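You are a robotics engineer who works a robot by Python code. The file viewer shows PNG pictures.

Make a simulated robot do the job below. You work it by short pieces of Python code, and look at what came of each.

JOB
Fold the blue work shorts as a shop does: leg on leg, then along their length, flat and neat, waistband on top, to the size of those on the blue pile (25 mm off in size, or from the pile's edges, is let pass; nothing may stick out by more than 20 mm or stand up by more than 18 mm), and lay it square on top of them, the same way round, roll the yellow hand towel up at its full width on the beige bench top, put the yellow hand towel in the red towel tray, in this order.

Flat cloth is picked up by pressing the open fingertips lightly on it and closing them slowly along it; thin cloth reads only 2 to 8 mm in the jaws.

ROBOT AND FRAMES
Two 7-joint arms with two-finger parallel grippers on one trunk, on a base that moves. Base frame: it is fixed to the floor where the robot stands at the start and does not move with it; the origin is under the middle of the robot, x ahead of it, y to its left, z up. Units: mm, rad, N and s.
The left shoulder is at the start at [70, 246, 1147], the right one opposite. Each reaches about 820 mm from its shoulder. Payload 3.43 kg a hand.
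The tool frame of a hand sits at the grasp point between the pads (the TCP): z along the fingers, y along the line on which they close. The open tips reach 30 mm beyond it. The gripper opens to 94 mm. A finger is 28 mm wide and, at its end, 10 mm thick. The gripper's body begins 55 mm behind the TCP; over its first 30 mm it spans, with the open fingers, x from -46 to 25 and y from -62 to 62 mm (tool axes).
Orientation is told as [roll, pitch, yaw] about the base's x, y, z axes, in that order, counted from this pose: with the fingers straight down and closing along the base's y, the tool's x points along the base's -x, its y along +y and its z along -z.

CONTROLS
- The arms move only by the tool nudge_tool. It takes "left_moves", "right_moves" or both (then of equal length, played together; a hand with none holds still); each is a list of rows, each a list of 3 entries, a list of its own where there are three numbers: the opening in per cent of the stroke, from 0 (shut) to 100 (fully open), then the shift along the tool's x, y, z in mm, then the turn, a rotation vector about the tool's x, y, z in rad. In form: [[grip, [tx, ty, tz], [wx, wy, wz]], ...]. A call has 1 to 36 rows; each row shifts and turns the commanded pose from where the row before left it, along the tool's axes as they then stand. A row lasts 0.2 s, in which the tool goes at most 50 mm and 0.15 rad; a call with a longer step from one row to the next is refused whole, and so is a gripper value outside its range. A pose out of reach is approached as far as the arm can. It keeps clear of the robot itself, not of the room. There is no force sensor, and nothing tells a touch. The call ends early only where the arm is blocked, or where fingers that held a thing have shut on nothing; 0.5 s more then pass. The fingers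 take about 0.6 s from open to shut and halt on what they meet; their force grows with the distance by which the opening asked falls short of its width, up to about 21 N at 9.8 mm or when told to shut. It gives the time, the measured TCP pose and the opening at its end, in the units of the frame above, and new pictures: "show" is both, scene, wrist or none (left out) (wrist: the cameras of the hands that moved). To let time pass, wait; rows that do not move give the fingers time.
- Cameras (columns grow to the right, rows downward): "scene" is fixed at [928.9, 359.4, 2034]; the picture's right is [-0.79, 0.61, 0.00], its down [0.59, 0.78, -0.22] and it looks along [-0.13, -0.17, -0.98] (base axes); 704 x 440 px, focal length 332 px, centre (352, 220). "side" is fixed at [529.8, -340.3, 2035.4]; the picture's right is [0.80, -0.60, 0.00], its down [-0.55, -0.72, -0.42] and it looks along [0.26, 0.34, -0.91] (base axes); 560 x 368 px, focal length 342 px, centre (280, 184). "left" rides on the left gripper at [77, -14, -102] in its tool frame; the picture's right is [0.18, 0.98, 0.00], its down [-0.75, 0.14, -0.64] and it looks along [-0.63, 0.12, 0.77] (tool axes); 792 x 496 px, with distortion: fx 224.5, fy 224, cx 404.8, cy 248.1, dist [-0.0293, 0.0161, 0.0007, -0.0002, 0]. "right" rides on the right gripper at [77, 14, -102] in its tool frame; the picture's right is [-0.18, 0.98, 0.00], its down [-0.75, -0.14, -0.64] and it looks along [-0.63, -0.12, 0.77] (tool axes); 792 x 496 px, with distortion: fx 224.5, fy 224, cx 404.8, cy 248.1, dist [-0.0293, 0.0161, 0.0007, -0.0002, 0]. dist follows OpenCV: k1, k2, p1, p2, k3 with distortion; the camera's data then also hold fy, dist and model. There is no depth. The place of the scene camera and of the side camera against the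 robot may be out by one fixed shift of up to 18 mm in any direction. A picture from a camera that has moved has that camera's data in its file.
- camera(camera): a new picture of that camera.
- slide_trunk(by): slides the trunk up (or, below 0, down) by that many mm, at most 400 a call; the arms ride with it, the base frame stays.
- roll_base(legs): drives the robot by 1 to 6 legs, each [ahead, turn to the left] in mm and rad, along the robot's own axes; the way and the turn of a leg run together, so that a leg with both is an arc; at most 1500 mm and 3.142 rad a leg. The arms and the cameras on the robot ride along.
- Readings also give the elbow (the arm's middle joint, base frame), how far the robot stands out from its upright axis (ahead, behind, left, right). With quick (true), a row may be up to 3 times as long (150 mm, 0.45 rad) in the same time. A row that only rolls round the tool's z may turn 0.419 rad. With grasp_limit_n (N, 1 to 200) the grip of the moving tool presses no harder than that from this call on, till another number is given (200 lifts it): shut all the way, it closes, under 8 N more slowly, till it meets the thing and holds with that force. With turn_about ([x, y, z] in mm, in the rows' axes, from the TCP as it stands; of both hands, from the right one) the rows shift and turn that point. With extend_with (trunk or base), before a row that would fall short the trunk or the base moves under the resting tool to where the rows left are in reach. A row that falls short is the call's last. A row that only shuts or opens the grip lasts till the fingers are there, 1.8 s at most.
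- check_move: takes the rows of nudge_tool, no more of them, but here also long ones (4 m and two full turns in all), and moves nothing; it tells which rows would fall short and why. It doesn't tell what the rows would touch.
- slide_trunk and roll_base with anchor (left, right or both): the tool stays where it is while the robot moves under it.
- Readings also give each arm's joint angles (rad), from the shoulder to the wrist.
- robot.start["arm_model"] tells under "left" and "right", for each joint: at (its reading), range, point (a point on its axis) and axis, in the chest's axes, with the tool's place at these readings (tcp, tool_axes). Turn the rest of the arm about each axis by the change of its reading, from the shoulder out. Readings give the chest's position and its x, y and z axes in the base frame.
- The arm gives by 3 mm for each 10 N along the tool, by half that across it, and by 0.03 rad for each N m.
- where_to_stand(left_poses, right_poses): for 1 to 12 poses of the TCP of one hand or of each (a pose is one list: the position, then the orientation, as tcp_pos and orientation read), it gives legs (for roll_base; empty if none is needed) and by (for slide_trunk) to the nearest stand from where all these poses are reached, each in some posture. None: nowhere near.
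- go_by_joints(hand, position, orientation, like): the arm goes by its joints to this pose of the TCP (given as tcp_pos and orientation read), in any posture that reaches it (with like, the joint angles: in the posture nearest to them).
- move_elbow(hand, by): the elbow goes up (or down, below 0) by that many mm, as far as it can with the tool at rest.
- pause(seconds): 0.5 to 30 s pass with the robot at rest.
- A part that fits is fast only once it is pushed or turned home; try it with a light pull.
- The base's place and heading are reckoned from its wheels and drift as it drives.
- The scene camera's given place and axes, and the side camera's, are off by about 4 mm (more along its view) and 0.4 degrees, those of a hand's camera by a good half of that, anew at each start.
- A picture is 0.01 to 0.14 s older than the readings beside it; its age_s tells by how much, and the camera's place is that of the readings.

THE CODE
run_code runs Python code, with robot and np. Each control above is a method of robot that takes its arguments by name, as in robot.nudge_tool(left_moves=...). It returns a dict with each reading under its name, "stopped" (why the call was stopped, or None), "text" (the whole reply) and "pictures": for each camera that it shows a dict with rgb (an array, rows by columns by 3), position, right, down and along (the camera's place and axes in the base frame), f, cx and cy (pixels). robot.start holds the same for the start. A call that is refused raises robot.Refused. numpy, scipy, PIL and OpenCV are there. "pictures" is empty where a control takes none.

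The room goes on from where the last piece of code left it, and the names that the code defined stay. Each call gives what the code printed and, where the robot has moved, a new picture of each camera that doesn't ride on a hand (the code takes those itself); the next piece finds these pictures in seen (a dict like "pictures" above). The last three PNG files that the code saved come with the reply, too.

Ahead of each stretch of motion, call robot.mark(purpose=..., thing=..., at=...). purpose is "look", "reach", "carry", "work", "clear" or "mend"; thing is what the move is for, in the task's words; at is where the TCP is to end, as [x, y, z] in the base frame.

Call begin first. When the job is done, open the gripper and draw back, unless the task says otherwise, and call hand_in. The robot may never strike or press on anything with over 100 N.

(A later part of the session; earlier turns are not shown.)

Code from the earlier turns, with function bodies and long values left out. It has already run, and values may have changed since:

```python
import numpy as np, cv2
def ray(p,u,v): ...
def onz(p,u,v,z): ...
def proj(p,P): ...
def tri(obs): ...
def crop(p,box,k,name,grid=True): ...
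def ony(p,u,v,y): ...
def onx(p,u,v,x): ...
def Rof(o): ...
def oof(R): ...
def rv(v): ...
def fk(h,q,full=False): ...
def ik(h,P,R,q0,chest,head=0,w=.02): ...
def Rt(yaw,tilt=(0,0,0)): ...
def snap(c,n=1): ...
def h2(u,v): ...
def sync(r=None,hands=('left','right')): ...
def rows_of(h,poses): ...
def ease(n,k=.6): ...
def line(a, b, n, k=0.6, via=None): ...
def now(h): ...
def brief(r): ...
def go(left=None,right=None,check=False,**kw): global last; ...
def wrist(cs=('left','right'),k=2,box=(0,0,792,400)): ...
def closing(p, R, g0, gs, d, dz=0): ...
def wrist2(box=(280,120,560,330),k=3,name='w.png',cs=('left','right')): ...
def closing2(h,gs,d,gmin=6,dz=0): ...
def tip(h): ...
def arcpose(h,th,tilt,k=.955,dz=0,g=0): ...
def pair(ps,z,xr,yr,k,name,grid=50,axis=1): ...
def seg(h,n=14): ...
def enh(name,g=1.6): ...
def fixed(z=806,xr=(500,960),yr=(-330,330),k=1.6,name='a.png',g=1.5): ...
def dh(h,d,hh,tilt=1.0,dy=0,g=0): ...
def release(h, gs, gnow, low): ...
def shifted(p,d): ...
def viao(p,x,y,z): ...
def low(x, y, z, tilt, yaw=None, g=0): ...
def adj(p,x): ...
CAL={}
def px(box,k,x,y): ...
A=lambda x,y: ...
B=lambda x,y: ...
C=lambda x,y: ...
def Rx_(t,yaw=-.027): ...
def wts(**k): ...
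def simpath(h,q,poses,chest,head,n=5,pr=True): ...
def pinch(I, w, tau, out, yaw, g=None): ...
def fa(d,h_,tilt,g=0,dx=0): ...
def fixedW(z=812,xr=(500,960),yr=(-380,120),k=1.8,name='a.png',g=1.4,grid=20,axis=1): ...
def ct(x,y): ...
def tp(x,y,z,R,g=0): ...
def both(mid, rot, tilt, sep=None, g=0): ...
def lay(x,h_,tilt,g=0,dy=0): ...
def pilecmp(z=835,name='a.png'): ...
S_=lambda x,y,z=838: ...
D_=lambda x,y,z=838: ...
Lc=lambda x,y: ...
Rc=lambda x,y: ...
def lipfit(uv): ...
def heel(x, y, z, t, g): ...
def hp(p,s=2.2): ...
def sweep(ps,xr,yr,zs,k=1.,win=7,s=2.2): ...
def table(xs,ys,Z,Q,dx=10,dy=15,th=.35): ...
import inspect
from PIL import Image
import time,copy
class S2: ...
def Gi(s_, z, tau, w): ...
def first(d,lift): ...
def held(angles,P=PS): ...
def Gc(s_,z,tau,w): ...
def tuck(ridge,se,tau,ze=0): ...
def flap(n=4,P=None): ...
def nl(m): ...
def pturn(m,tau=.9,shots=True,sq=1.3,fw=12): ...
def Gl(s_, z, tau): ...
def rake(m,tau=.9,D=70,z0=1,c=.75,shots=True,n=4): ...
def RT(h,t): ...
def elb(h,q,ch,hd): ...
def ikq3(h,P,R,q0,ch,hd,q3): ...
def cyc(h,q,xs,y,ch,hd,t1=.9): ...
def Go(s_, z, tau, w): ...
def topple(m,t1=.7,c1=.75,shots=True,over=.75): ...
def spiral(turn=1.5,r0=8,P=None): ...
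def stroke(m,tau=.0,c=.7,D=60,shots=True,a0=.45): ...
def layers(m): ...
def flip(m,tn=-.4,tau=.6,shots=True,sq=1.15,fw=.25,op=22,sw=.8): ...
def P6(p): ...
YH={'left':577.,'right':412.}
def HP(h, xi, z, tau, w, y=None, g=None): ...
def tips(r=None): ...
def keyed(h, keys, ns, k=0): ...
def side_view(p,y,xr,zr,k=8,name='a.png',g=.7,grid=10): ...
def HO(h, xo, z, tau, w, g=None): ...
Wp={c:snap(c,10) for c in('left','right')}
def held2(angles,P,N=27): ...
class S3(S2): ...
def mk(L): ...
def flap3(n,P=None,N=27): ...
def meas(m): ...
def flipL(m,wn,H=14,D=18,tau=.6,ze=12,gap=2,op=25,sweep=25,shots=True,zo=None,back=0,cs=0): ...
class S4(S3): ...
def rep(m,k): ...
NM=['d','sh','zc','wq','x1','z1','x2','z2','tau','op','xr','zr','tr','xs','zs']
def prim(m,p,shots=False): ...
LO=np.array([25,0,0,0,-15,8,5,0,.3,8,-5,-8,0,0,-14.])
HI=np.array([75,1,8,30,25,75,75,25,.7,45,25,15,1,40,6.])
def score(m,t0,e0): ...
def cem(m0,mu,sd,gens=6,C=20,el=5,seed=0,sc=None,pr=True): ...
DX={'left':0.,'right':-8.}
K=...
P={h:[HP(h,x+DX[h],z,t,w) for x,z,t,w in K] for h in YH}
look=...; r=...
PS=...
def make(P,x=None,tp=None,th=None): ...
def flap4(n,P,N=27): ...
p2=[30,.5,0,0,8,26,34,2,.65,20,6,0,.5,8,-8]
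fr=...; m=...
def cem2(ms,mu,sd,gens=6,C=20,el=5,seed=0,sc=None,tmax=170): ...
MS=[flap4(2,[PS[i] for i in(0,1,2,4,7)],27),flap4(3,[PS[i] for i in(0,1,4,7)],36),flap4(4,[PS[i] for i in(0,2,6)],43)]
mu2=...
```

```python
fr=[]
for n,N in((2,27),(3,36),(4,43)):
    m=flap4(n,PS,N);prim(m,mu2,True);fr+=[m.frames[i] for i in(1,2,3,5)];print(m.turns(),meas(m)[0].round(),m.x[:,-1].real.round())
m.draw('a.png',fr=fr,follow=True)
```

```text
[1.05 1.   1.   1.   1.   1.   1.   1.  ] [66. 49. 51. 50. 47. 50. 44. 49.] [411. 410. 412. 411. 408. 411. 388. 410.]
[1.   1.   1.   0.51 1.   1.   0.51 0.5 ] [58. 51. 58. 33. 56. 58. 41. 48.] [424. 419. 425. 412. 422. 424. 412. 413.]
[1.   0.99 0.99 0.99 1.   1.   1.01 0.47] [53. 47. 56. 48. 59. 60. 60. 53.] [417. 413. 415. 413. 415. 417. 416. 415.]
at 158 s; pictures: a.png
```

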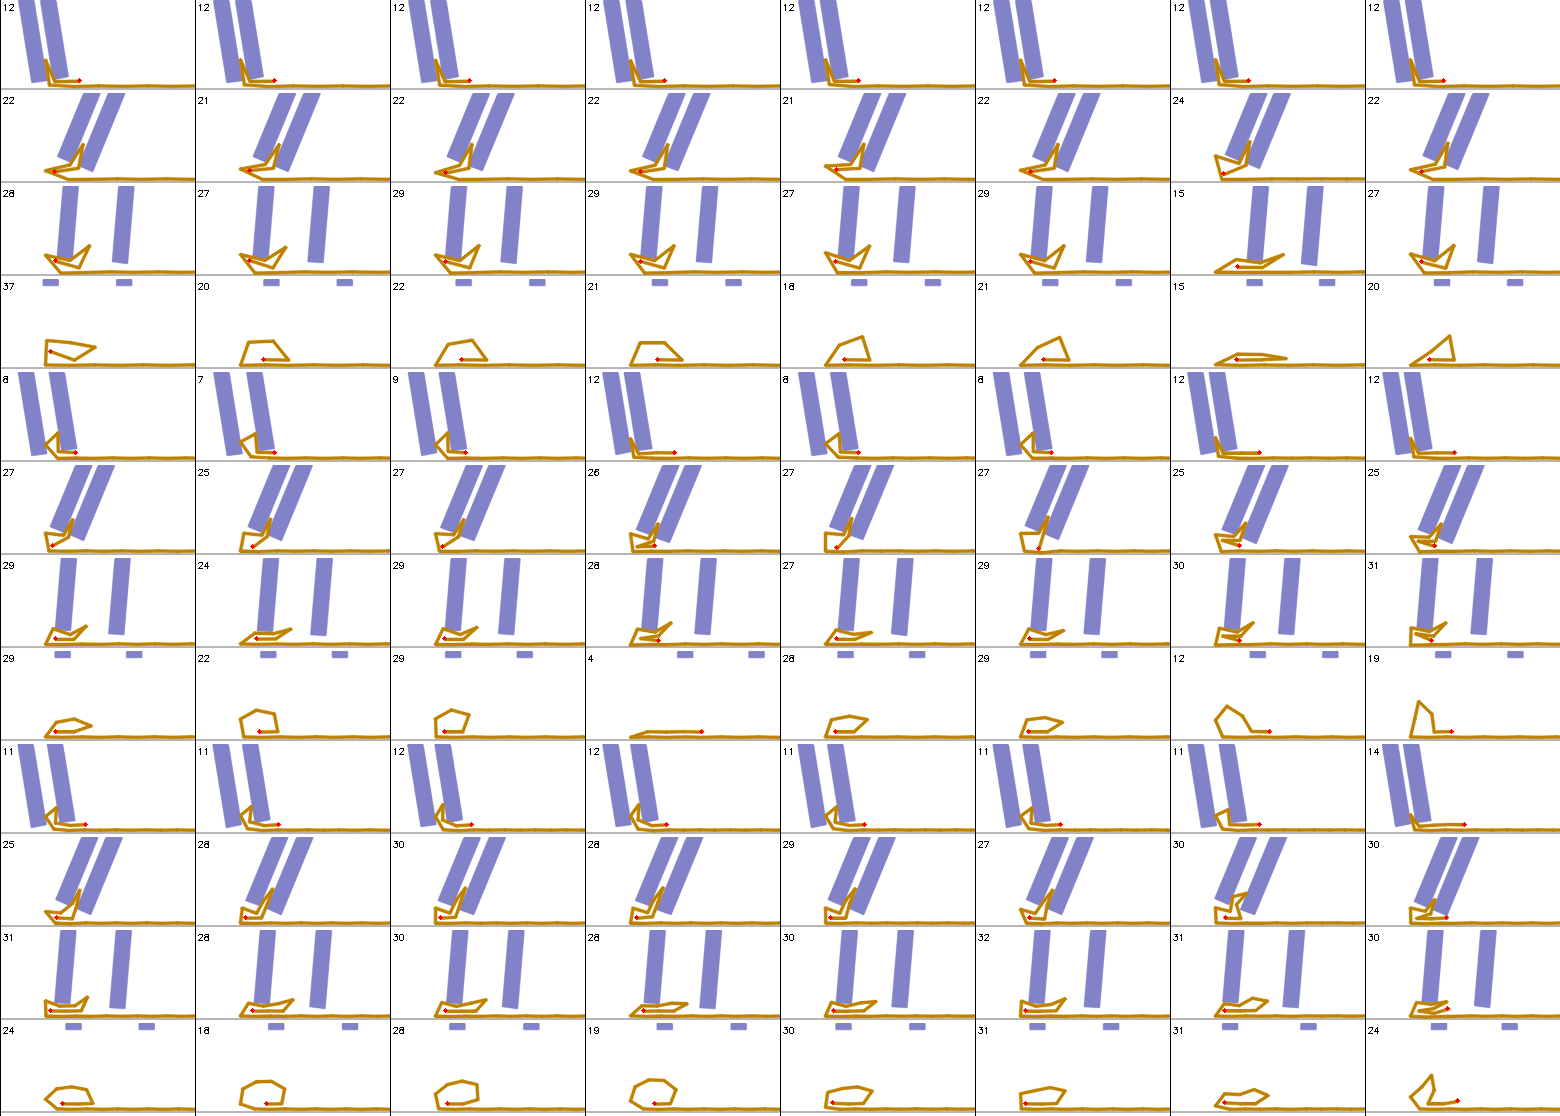

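```python
def HC(h,xc,z,tau,w,g=None):
    # pose from the middle between the fingertips
    return HP(h,xc-w/2*np.cos(tau),z-w/2*np.sin(tau),tau,w,g=g)
def keyC(h,keys,ns):
    from scipy.interpolate import PchipInterpolator as PI
    K=np.array(keys,float);t=np.r_[0,np.cumsum(ns)];f=PI(t,K,axis=0)
    return [HC(h,*f(i)[:3],0,g=float(np.clip(f(i)[3],0,100))) for i in range(1,t[-1]+1)]
RX={'left':953.5,'right':951.};DD={'left':25.,'right':30.};P={};CX={}
for h in YH:
    xo=RX[h]+5;w0=DD[h]+5
    P[h]=[HP(h,xo-w0-8,822,-.08,w0+12),HP(h,xo-w0,813,-.11,w0),HP(h,xo-w0,805.6,-.12,w0)]
    for u in(.25,.5,.75,1):
        w=w0+(9-w0)*u;P[h].append(HP(h,xo-5*u-w,805.6,-.13,w))
    CX[h]=xo-5-4.5
    P[h]+=[HC(h,CX[h],805.3,-.12,0,g=0),HC(h,CX[h],805.5,-.1,0,g=0)]
r=go(P['left'],P['right'],check=True)
if 'every row' in r['text']:
    robot.mark(purpose="work",thing="yellow hand towel",at=[949,578,835])
    r=go(P['left'],P['right']);tips();look(box=(300,70,500,280),k=4)
```

```text
left_moves 9 max step 9.5 0.04
right_moves 9 max step 9.6 0.04
every row is in reach
t 160.0 stopped None base [507.0, 232.7, 0.37]
  left [951.7, 577.5, 836.4] [-0.105, 0.0, -1.602] w 5.0 q [1.688, 0.216, 0.595, 1.225, -0.677, -1.012, -1.035] meas-cmd [-0.29 -0.82  1.05]
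  right [949.1, 412.4, 836.3] [-0.101, 0.003, -1.599] w 4.8 q [1.023, 0.194, 1.672, 1.25, 0.653, 1.684, -0.627] meas-cmd [-0.39 -0.75  0.95]
   left near tip [946.1 577.7 806.8] far tip [951.  577.5 806.3] w 5.0 elbow [733.0, 631.0, 1255.0]
   right near tip [943.7 412.6 806.7] far tip [948.5 412.5 806.2] w 4.8 elbow [902.0, 91.0, 1098.0]
at 160 s; pictures: scene, side, a.png
```

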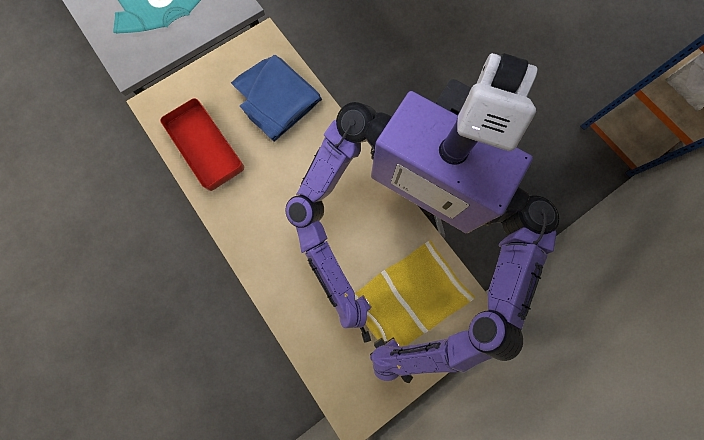

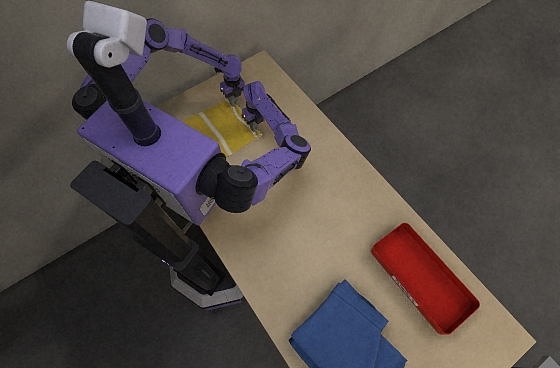

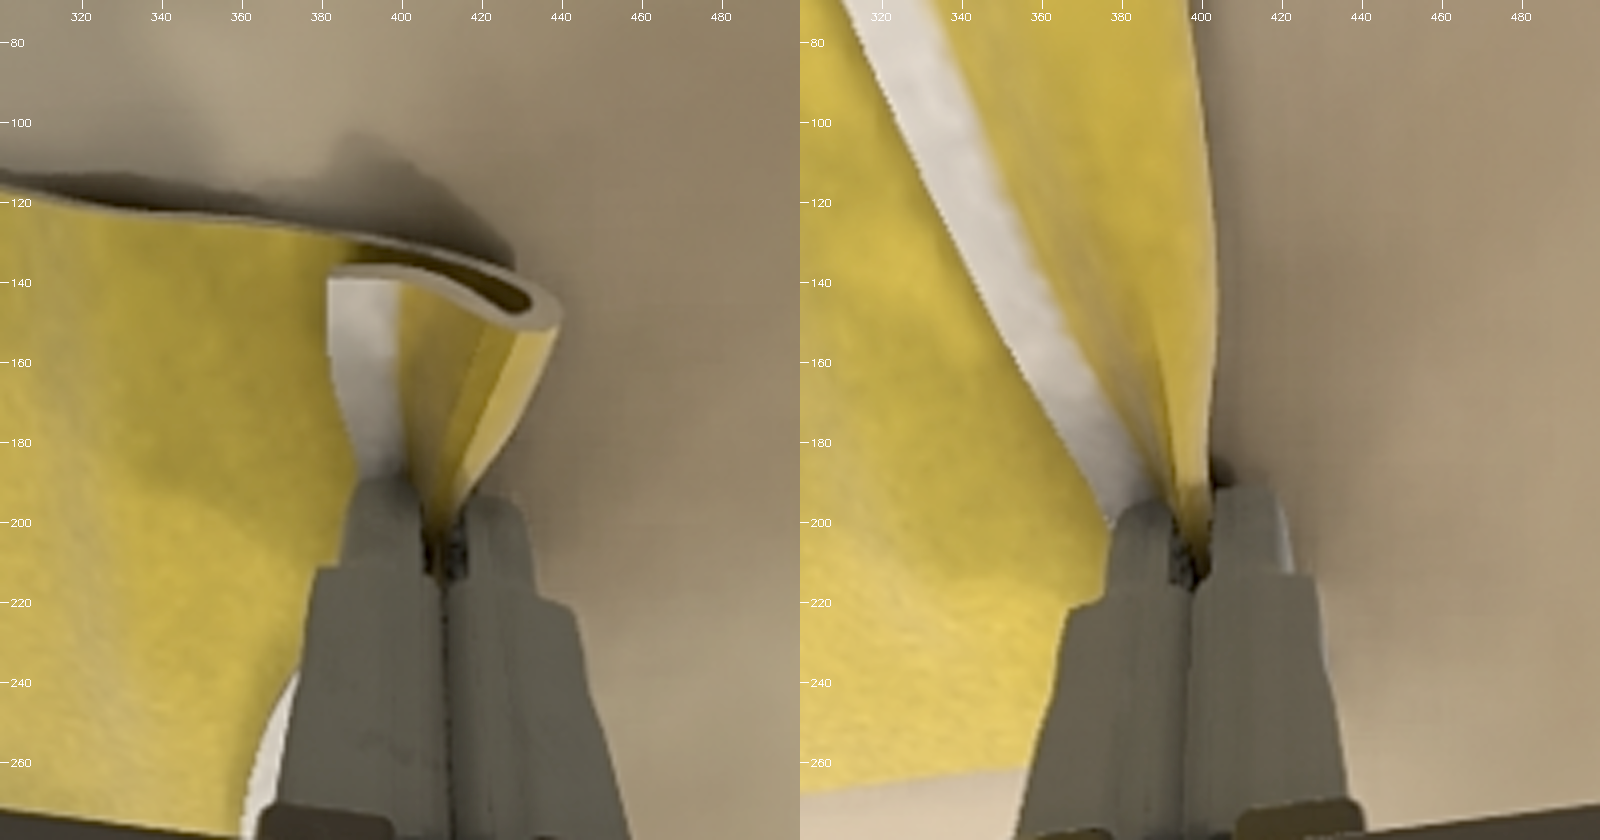

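```python
P={h:keyC(h,[(CX[h],805.5,-.1,0),(CX[h]-7,847,.17,0)],[3]) for h in YH}
r=go(P['left'],P['right']);tips();look(box=(300,50,500,260),k=4)
def prof(y=627,xr=(860,1000),zr=(785,880),name='b.png',k=7): side_view(Wp['left'],y,xr,zr,k=k,name=name)
prof()
```

```text
t 161.2 stopped None base [507.0, 232.7, 0.37]
  left [936.0, 578.7, 876.8] [0.171, -0.005, -1.597] w 4.6 q [1.951, 0.309, 0.454, 1.644, -1.056, -0.553, -0.852] meas-cmd [-0.93 -0.03  0.23]
  right [934.2, 413.1, 876.3] [0.171, -0.002, -1.597] w 4.6 q [1.122, 0.234, 1.552, 1.527, 0.422, 1.763, -0.374] meas-cmd [-0.23 -0.45 -0.27]
   left near tip [938.8 578.5 846.8] far tip [943.4 578.4 847.6] w 4.6 elbow [706.0, 653.0, 1326.0]
   right near tip [937.  413.  846.3] far tip [941.6 412.8 847.1] w 4.6 elbow [916.0, 84.0, 1121.0]
at 161 s; pictures: scene, side, a.png, b.png
```

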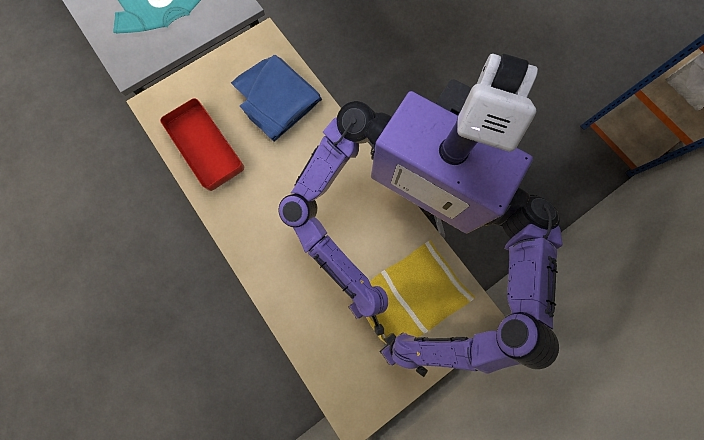

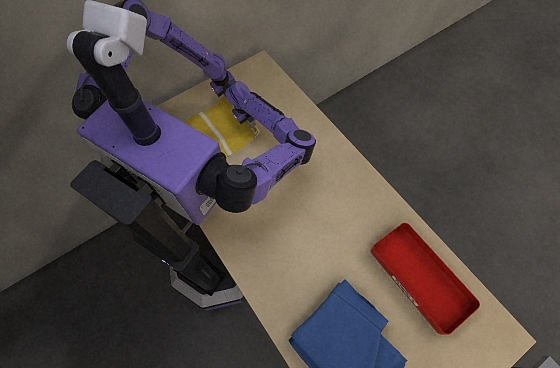

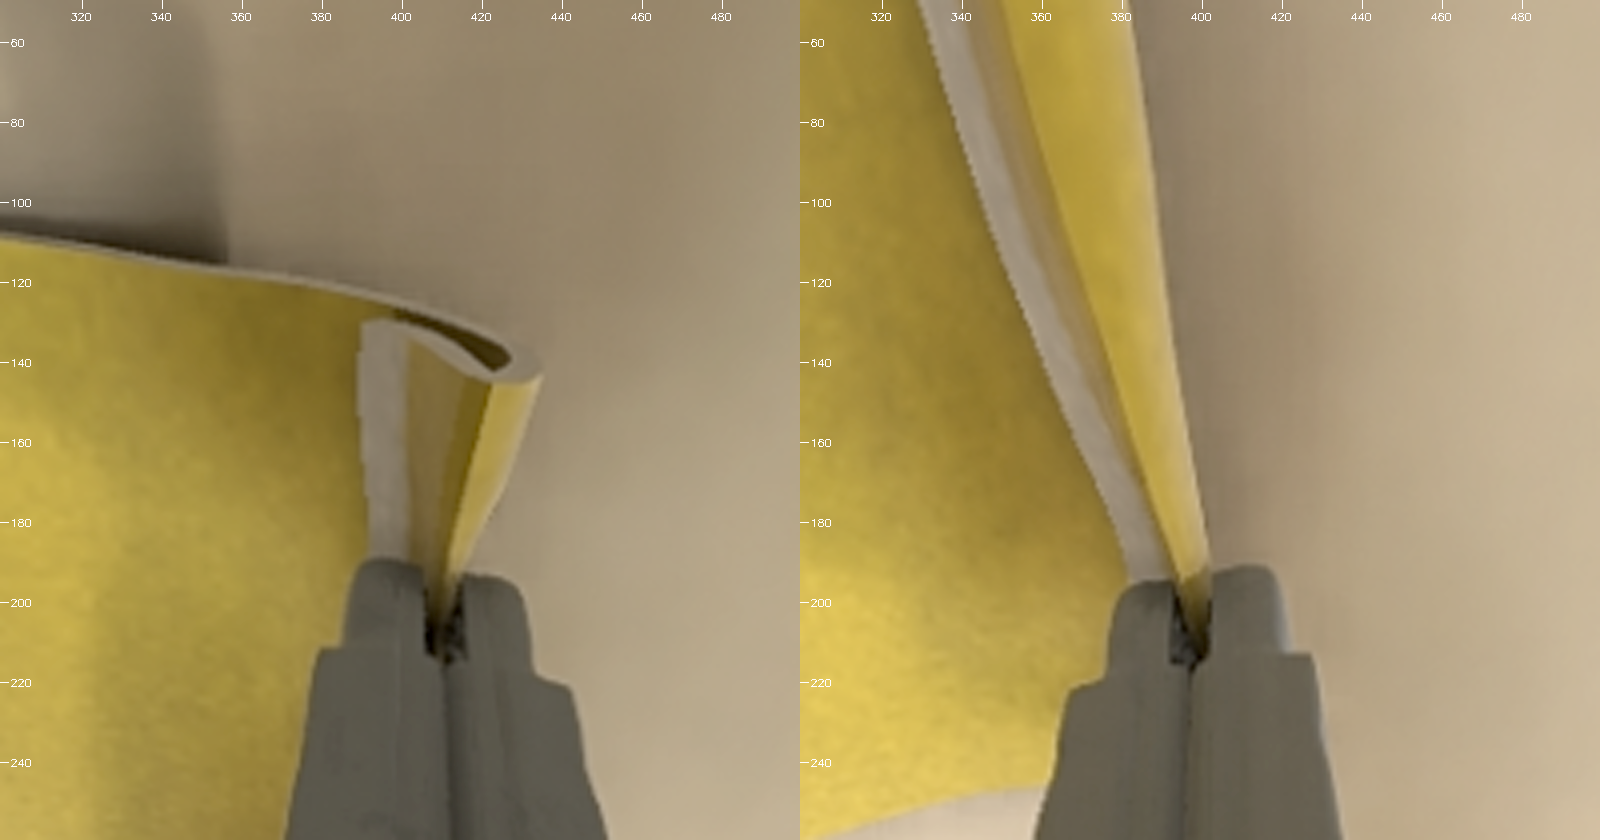

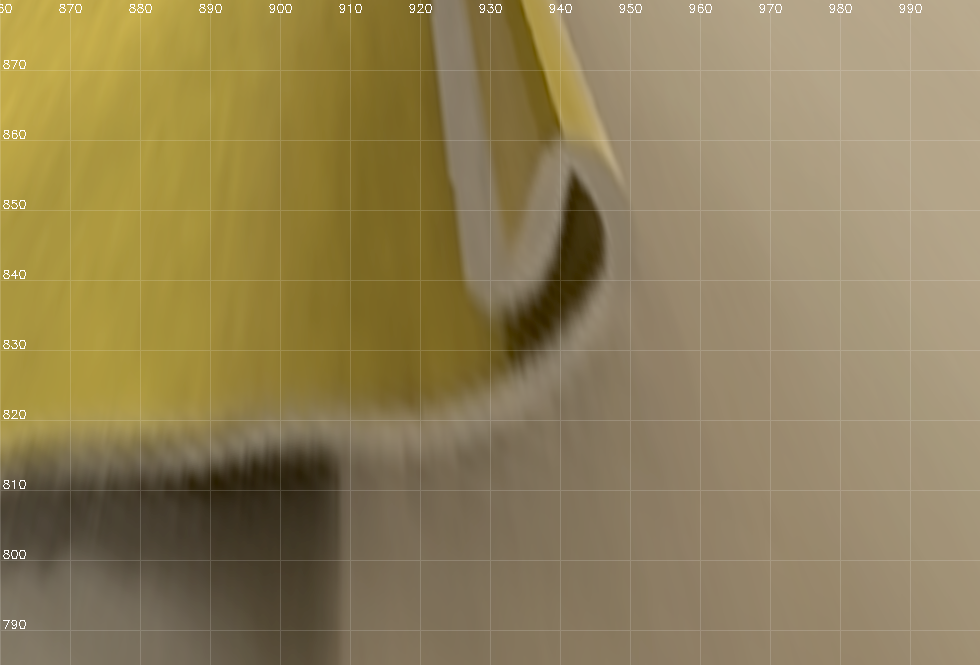

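```python
PP=mk([(3.5,13,.4,.5,0,.5,.6,1.2),(3.5,16,.6,.3,0,.5,.8,1.2),(3.5,20,.8,.2,0,.4,.7,1.0),(3.5,16,.8,.5,0,.6,.6,1.0),(3.5,22,.9,.3,0,.5,.7,1.0),(3.5,15,.3,.4,0,.6,.5,.9),(3.5,25,.9,.15,0,.5,.9,1.0),(3.5,18,1,.6,0,.5,.7,1.2)])
def lifted(n,N):
    m=flap4(n,PP,N);r,f,top,k=meas(m);h=m.h;s=r+29
    m.put(Gi(s,top+4,-.12,34));m.move(Gi(s,5.6,-.12,34),.15);G=Gi(r,5.6,-.13,6);G[:,3]=0;m.move(G,.65);c=m.c[:,0].copy()
    m.move(Gc(c+7,47,.17,0),.45);m.tp[:,0]=-1.3;m.move(m.c,.2);m.frames=[];m.shot();return m,c
def lay(m,c,keys,op=22):
    for x,z,t in keys:m.move(Gc(c+x,z,t,0),.25)
    m.shot();wn=m.g[:,3].copy();m.c[:,3]=wn;o=c+x-wn/2*np.cos(t);zo=z+wn/2*np.sin(t)
    m.move(Go(o+6,zo-2,.08,wn+op),.35);m.move(Go(o+6,11,0,wn+op+12),.3);m.shot();m.move(Go(o+6,55,0,wn+op+12),.2);m.move(m.c,.4);m.shot()
fr=[]
for n,N in((2,27),(3,36)):
    m0,c=lifted(n,N);fr+=m0.frames
    for keys in([(17,30,.28),(27,12,.39)],[(24,30,.35),(38,12,.5)]):
        m=copy.deepcopy(m0);m.frames=[];lay(m,c,keys);fr+=[m.frames[0],m.frames[2]];print(m.turns(),(meas(m)[1]-meas(m)[0]).round(),m.x[:,-1].real.round())
m.draw('a.png',fr=fr,follow=True,H=70)
```

```text
[1.  1.  1.  1.  0.5 1.  1.  0.5] [35. 40. 48. 38. 45. 39. 34. 44.] [412. 404. 390. 412. 413. 412. 409. 412.]
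[1.  1.  1.  1.  1.  1.  1.  0.5] [47. 44. 42. 41. 39. 47. 42. 53.] [405. 407. 407. 406. 408. 406. 406. 412.]
[0.5  0.5  0.51 0.5  0.5  1.   0.5  0.51] [45. 43. 41. 32. 24. 26. 25. 28.] [413. 413. 411. 414. 413. 422. 412. 413.]
[0.51 0.51 0.51 0.51 0.51 1.   0.51 0.5 ] [50. 51. 30. 34. 34. 26. 35. 37.] [412. 413. 411. 414. 413. 422. 412. 413.]
at 161 s; pictures: a.png
```

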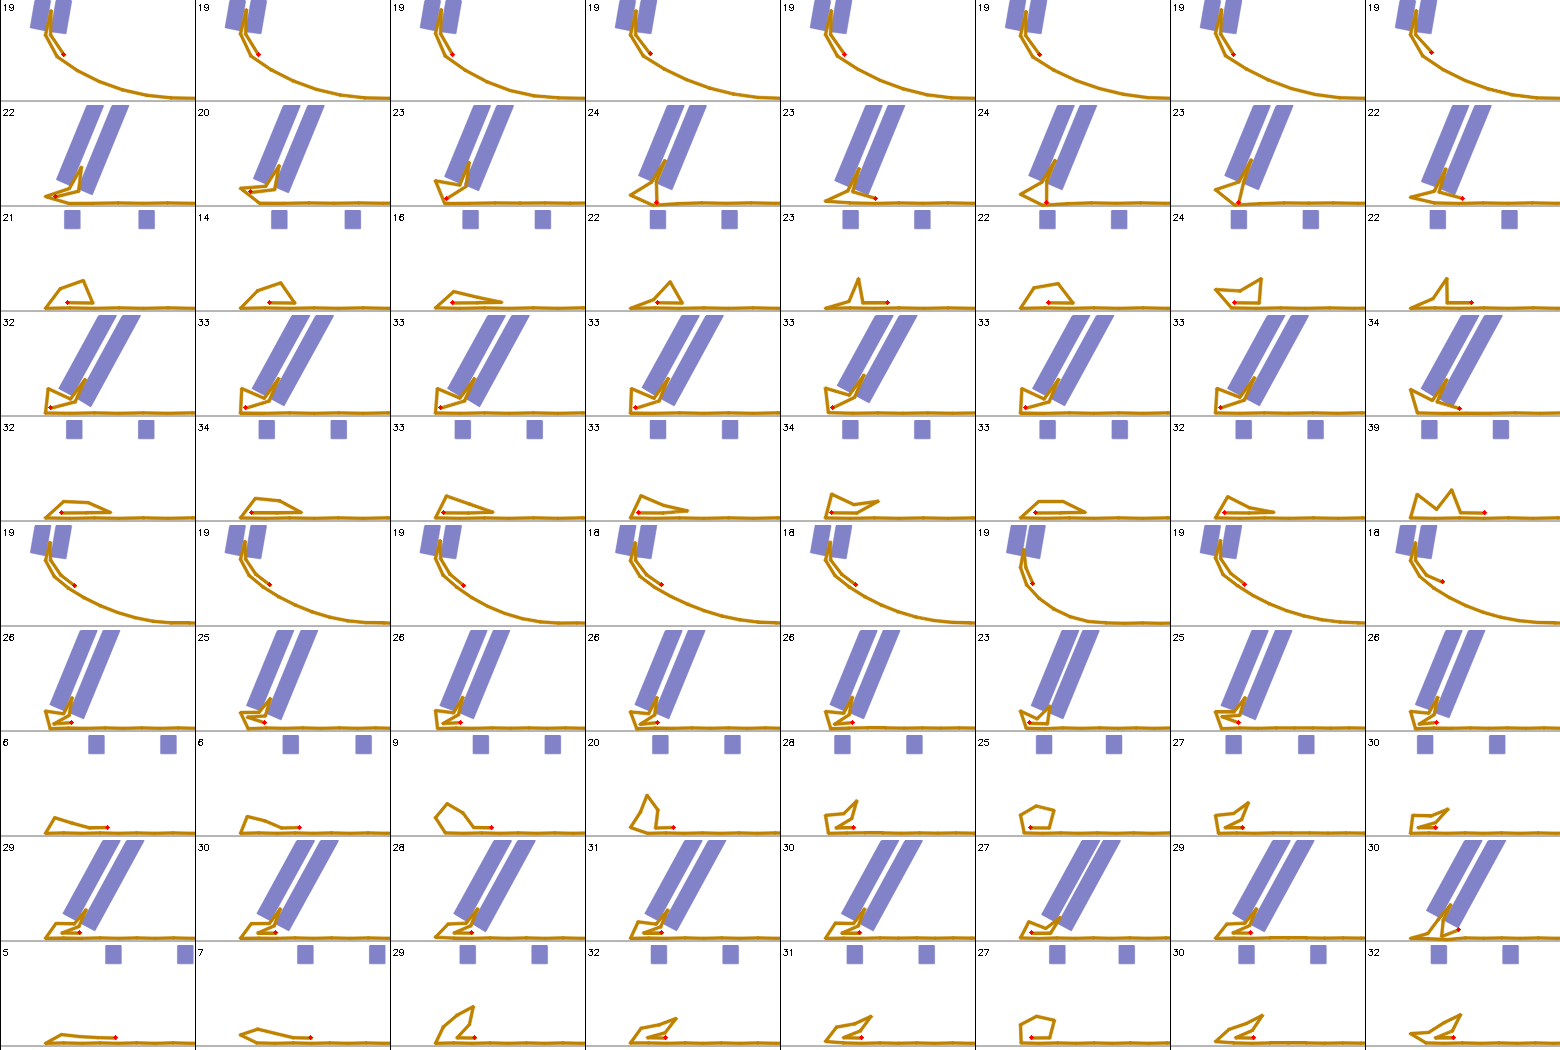

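```python
P={h:keyC(h,[(CX[h]-7,847,.17,0),(CX[h]-21,843,.26,0),(CX[h]-28,833,.32,0)],[2,1]) for h in YH}
r=go(P['left'],P['right']);tips();look(box=(300,50,500,260),k=4);prof()
```

```text
t 162.4 stopped None base [507.0, 232.7, 0.37]
  left [910.6, 579.8, 861.5] [0.321, 0.0, -1.595] w 4.6 q [2.019, 0.215, 0.271, 1.815, -1.874, -0.223, -0.12] meas-cmd [-0.97  0.38  0.02]
  right [909.0, 414.6, 862.0] [0.319, 0.002, -1.597] w 4.3 q [1.121, 0.195, 1.447, 1.599, 0.251, 1.791, -0.216] meas-cmd [-0.07  0.36  0.52]
   left near tip [917.9 579.6 832.3] far tip [922.2 579.5 833.8] w 4.6 elbow [713.0, 633.0, 1344.0]
   right near tip [916.4 414.5 832.8] far tip [920.4 414.4 834.2] w 4.3 elbow [911.0, 94.0, 1117.0]
at 163 s; pictures: scene, side, a.png, b.png
```

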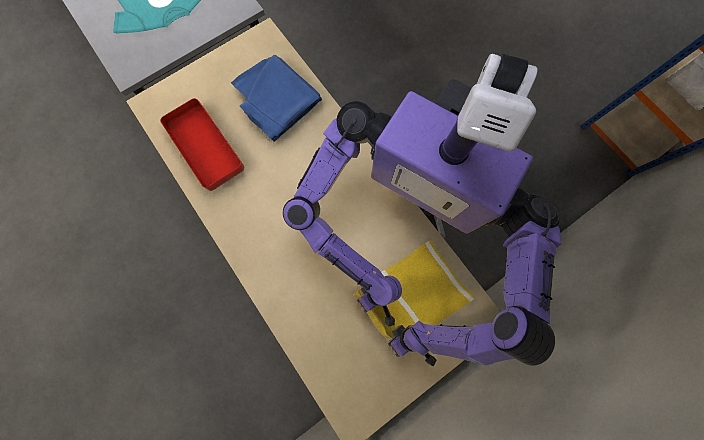

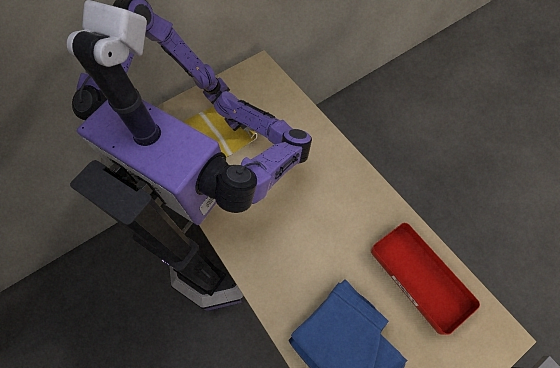

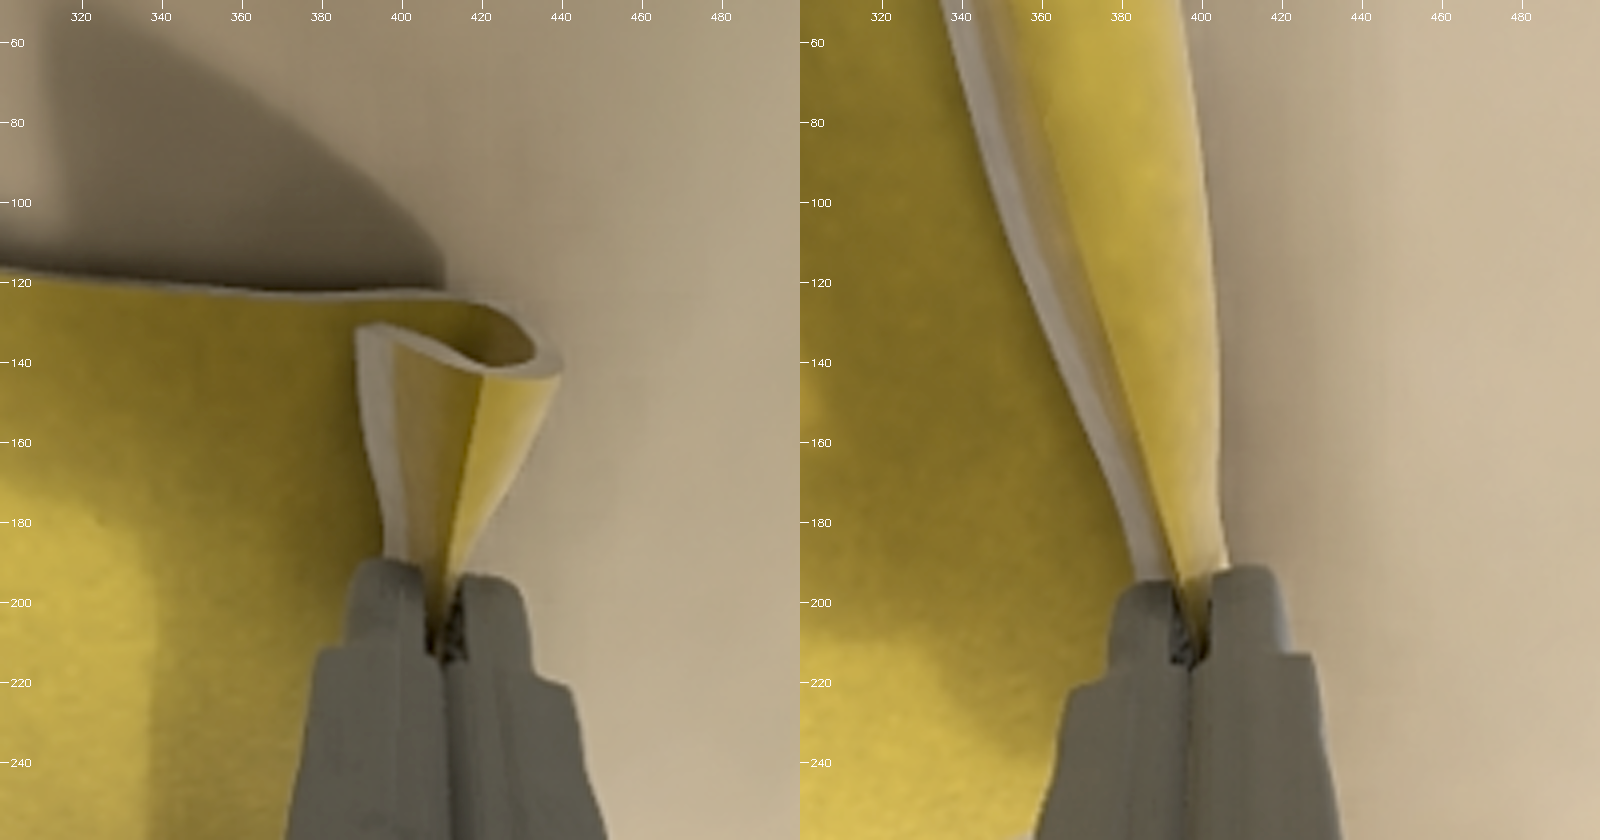

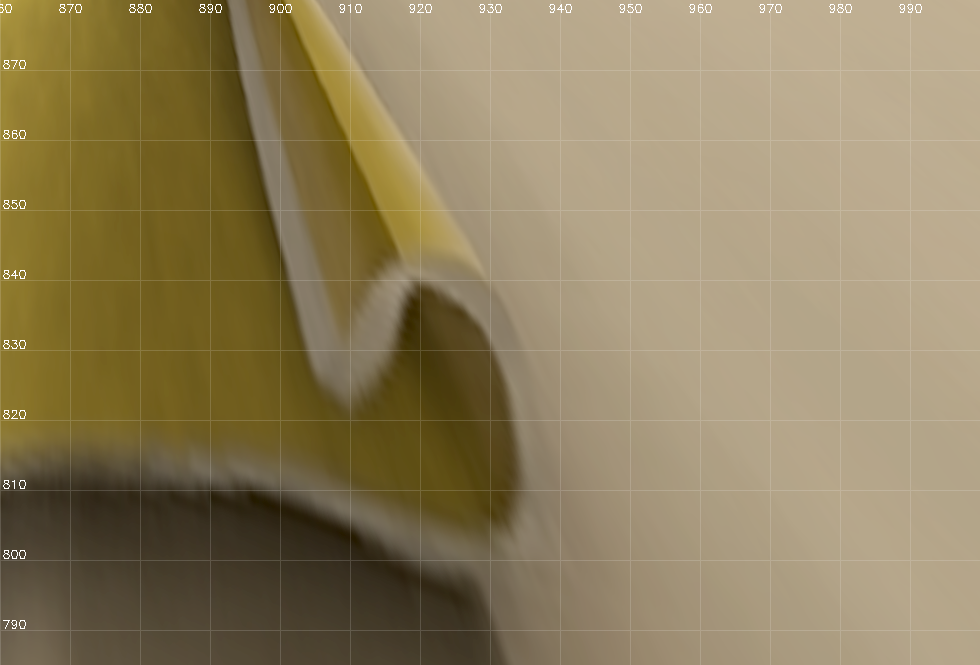

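```python
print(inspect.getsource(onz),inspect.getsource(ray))
for c,pts in(('left',[(389,131),(390,160),(395,186),(421,142),(415,170),(440,141),(428,168)]),('right',[(335,50),(353,115),(372,160),(382,190),(351,50),(370,115),(386,170),(394,50),(403,115),(404,170)])):
    print(c,Wp[c]['position'])
    for u in pts: print('  ',u,[onz(Wp[c],u,z)[:2].round(0).tolist() for z in(810,820,830,840)])
```

```text
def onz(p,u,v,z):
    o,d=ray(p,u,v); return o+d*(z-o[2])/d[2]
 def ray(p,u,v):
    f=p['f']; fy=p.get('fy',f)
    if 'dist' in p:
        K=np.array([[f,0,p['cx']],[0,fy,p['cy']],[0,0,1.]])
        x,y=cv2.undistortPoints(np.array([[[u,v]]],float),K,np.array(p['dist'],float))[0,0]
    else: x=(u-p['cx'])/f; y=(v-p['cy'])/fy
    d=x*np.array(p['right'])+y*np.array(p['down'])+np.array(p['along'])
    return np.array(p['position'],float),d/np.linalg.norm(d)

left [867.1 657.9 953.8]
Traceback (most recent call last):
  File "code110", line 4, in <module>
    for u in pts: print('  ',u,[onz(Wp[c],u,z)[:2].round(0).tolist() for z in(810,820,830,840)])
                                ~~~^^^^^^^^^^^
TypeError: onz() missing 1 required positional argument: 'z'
at 163 s; pictures: none, as the robot has not moved
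```

```python
for c,pts in(('left',[(389,131),(390,160),(395,186),(421,142),(415,170),(440,141),(428,168)]),('right',[(335,50),(353,115),(372,160),(382,190),(351,50),(370,115),(386,170),(394,50),(403,115),(404,170)])):
    print(c,Wp[c]['position'])
    for u in pts: print('  ',u,[onz(Wp[c],*u,z)[:2].round(0).tolist() for z in(810,820,830,840)])
F=adj(snap('side',12),CAL['side']);crop(F,(215,105,275,160),14,'a.png')
F2=adj(snap('scene',12),CAL['scene']);crop(F2,(345,275,425,355),10,'b.png')
```

```text
left [867.1 657.9 953.8]
   (389, 131) [[910.0, 623.0], [907.0, 626.0], [904.0, 628.0], [901.0, 631.0]]
   (390, 160) [[913.0, 606.0], [910.0, 609.0], [906.0, 613.0], [903.0, 617.0]]
   (395, 186) [[919.0, 587.0], [915.0, 592.0], [912.0, 597.0], [908.0, 602.0]]
   (421, 142) [[932.0, 619.0], [928.0, 621.0], [923.0, 624.0], [919.0, 627.0]]
   (415, 170) [[932.0, 599.0], [928.0, 604.0], [923.0, 608.0], [919.0, 612.0]]
   (440, 141) [[946.0, 620.0], [941.0, 623.0], [935.0, 625.0], [930.0, 628.0]]
   (428, 168) [[942.0, 601.0], [937.0, 605.0], [931.0, 609.0], [926.0, 613.0]]
right [893.2 490.4 962.8]
   (335, 50) [[908.0, 502.0], [907.0, 501.0], [906.0, 501.0], [905.0, 500.0]]
   (353, 115) [[907.0, 473.0], [906.0, 474.0], [905.0, 475.0], [904.0, 476.0]]
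   (372, 160) [[910.0, 445.0], [909.0, 448.0], [908.0, 451.0], [907.0, 454.0]]
   (382, 190) [[911.0, 423.0], [909.0, 428.0], [908.0, 432.0], [907.0, 436.0]]
   (351, 50) [[916.0, 501.0], [915.0, 500.0], [913.0, 499.0], [912.0, 499.0]]
   (370, 115) [[917.0, 471.0], [915.0, 472.0], [914.0, 473.0], [912.0, 474.0]]
   (386, 170) [[917.0, 436.0], [916.0, 440.0], [914.0, 443.0], [912.0, 447.0]]
   (394, 50) [[939.0, 496.0], [936.0, 496.0], [933.0, 495.0], [930.0, 495.0]]
   (403, 115) [[937.0, 465.0], [934.0, 467.0], [931.0, 469.0], [928.0, 470.0]]
   (404, 170) [[930.0, 432.0], [927.0, 436.0], [925.0, 440.0], [922.0, 443.0]]
at 163 s; pictures: a.png, b.png
```

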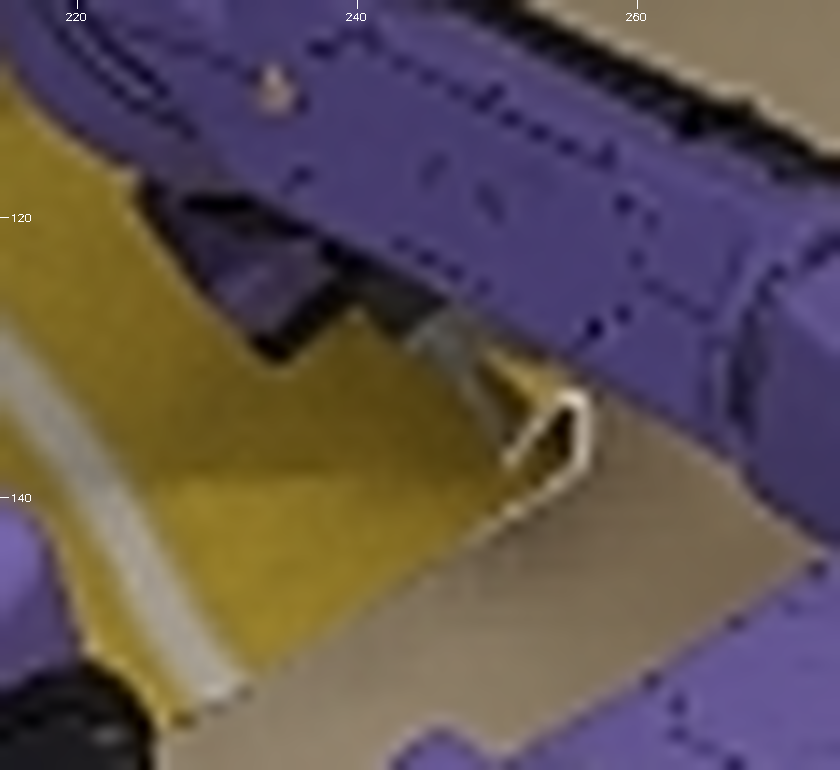

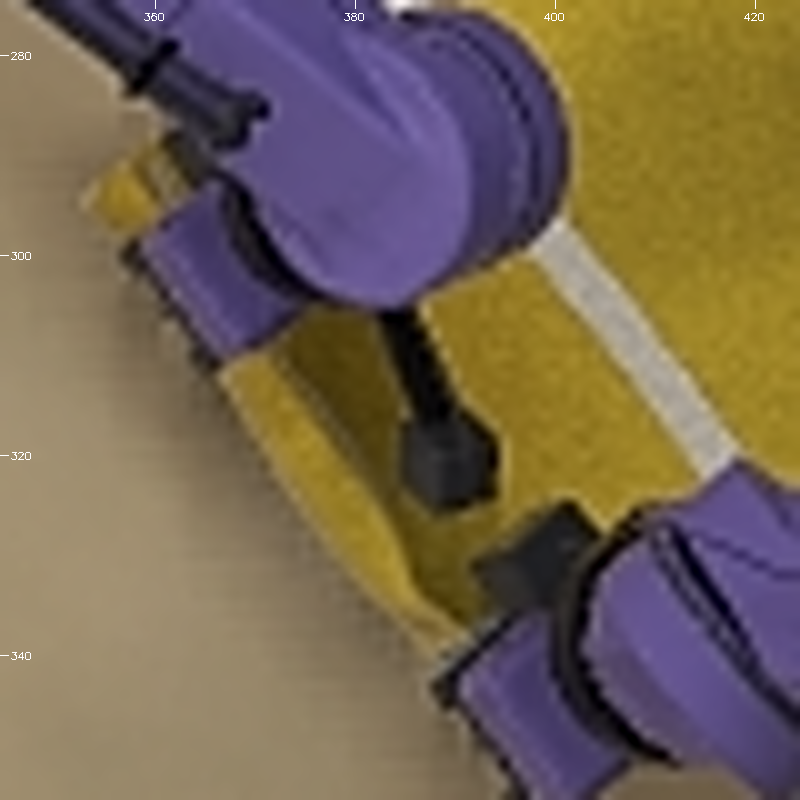

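```python
K=[(-34,823,.35),(-44,821,.38),(-54,817.5,.40),(-61,813,.42)]
P={h:[HC(h,CX[h]+x,z,t,0,g=0) for x,z,t in K] for h in YH}
r=go(P['left'],P['right']);tips();look(box=(300,50,500,260),k=4);prof(xr=(830,970),zr=(785,860))
def sideprof(xr=(830,970),zr=(785,860),y=363,name='c.png',k=7):
    global Fs
    Fs=adj(snap('side',14),CAL['side']);side_view(Fs,y,xr,zr,k=k,name=name,g=.8)
sideprof()
```

```text
t 163.8 stopped None base [507.0, 232.7, 0.37]
  left [874.9, 580.2, 840.8] [0.428, -0.002, -1.599] w 4.8 q [1.848, 0.595, 0.473, 1.941, -2.36, -0.536, 0.143] meas-cmd [-0.87 -0.18  0.41]
  right [873.5, 415.7, 841.2] [0.426, -0.003, -1.599] w 4.8 q [1.087, 0.12, 1.346, 1.613, 0.093, 1.857, -0.101] meas-cmd [0.23 0.49 0.81]
   left near tip [885.2 579.9 812.5] far tip [889.5 579.7 814.5] w 4.8 elbow [656.0, 714.0, 1289.0]
   right near tip [883.7 415.3 812.9] far tip [888.1 415.2 814.9] w 4.8 elbow [899.0, 112.0, 1106.0]
at 164 s; pictures: scene, side, a.png, b.png, c.png
```

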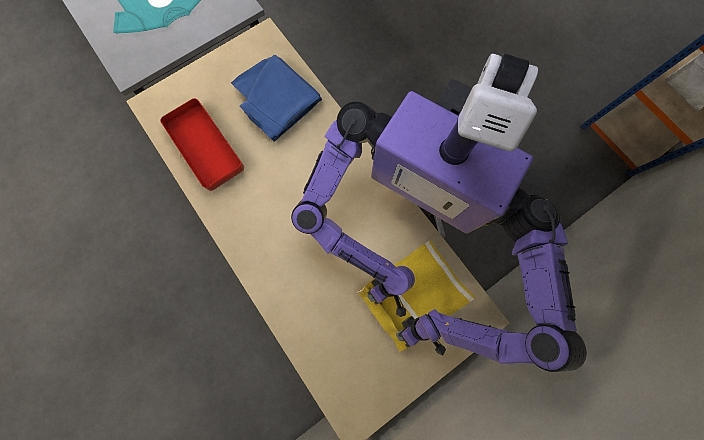

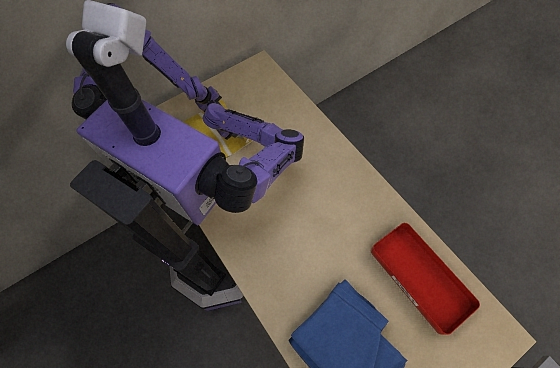

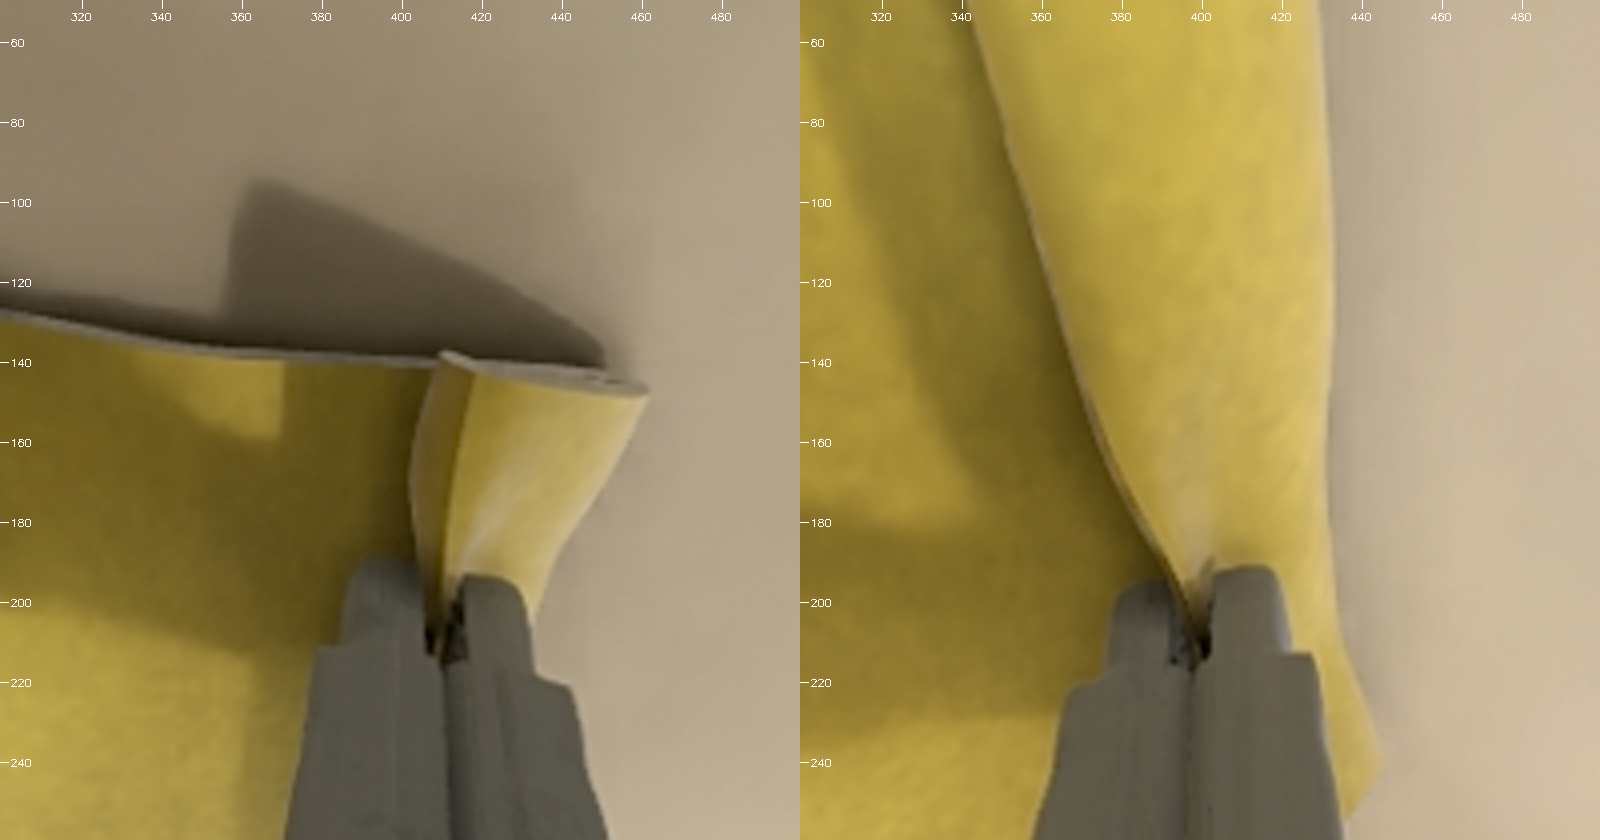

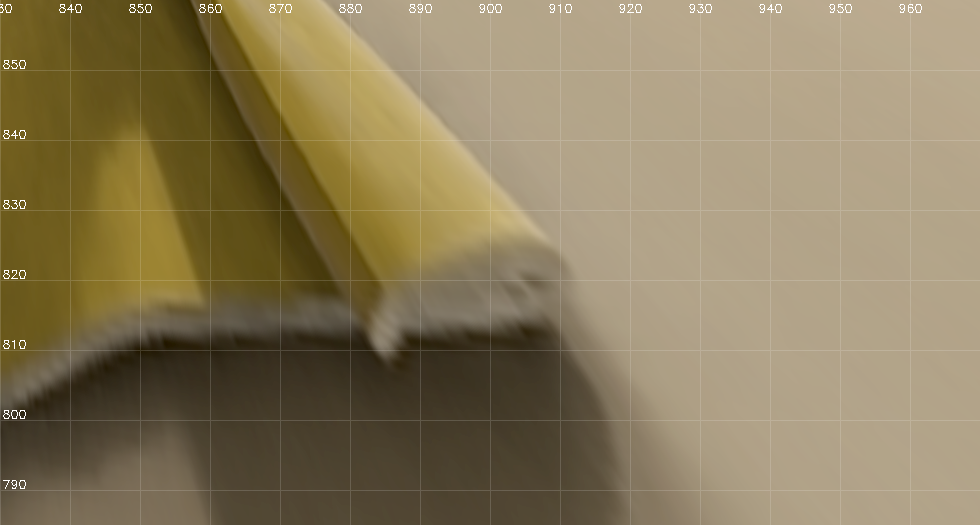

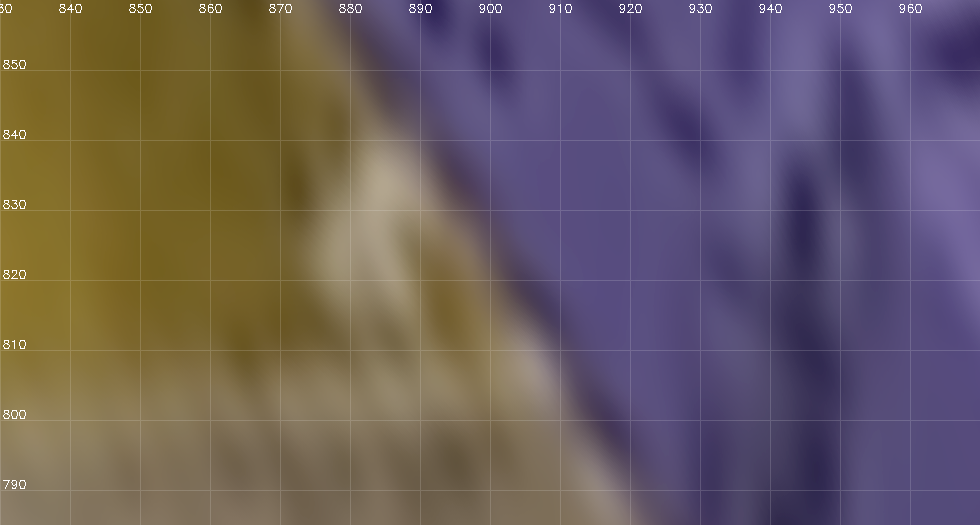

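```python
DX={'left':0.,'right':-1.5}
K=[(888.5,814.5,.30,11),(887,814,.18,20),(886,813.5,.07,29),(886,813.5,0,38)]
P={h:[HO(h,x+DX[h],z,t,w) for x,z,t,w in K] for h in YH}
r=go(P['left'],P['right']);tips();look(box=(300,70,500,280),k=4,name='c.png')
K=[(889,821,-.02,42),(897,831,-.04,48),(908,837,-.06,54)]
P={h:[HO(h,x+DX[h],z,t,w) for x,z,t,w in K] for h in YH}
r=go(P['left'],P['right']);tips();look(box=(280,30,520,280),k=3.4)
pair([Wp['left'],Wp['right']],812,(780,960),(340,660),2.5,'b.png',grid=20)
```

```text
t 165.2 stopped None base [507.0, 232.7, 0.37]
  left [866.4, 579.9, 844.0] [0.0, 0.0, -1.602] w 37.7 q [1.932, 0.318, 0.389, 1.74, -1.018, -0.602, -0.852] meas-cmd [-0.59 -0.72  0.5 ]
  right [865.8, 414.4, 843.9] [0.004, 0.005, -1.599] w 37.9 q [1.0, 0.209, 1.573, 1.553, 0.471, 1.742, -0.33] meas-cmd [ 0.31 -1.02  0.4 ]
   left near tip [847.6 580.5 814. ] far tip [885.2 579.3 814. ] w 37.7 elbow [705.0, 657.0, 1319.0]
   right near tip [847.  415.1 813.8] far tip [884.9 414.  814. ] w 37.9 elbow [898.0, 85.0, 1090.0]
t 166.4 stopped None base [507.0, 232.7, 0.37]
  left [881.9, 580.2, 868.7] [-0.061, -0.002, -1.602] w 53.5 q [1.946, 0.333, 0.457, 1.681, -0.857, -0.782, -0.916] meas-cmd [-0.94  0.01  0.13]
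  right [881.6, 414.8, 868.8] [-0.061, 0.0, -1.6] w 53.8 q [1.044, 0.229, 1.62, 1.539, 0.569, 1.778, -0.41] meas-cmd [ 0.26 -0.19  0.23]
   left near tip [853.4 581.  840.4] far tip [906.8 579.4 837.1] w 53.5 elbow [702.0, 659.0, 1323.0]
   right near tip [852.9 415.6 840.5] far tip [906.6 414.1 837.2] w 53.8 elbow [906.0, 82.0, 1102.0]
at 166 s; pictures: scene, side, c.png, a.png, b.png
```

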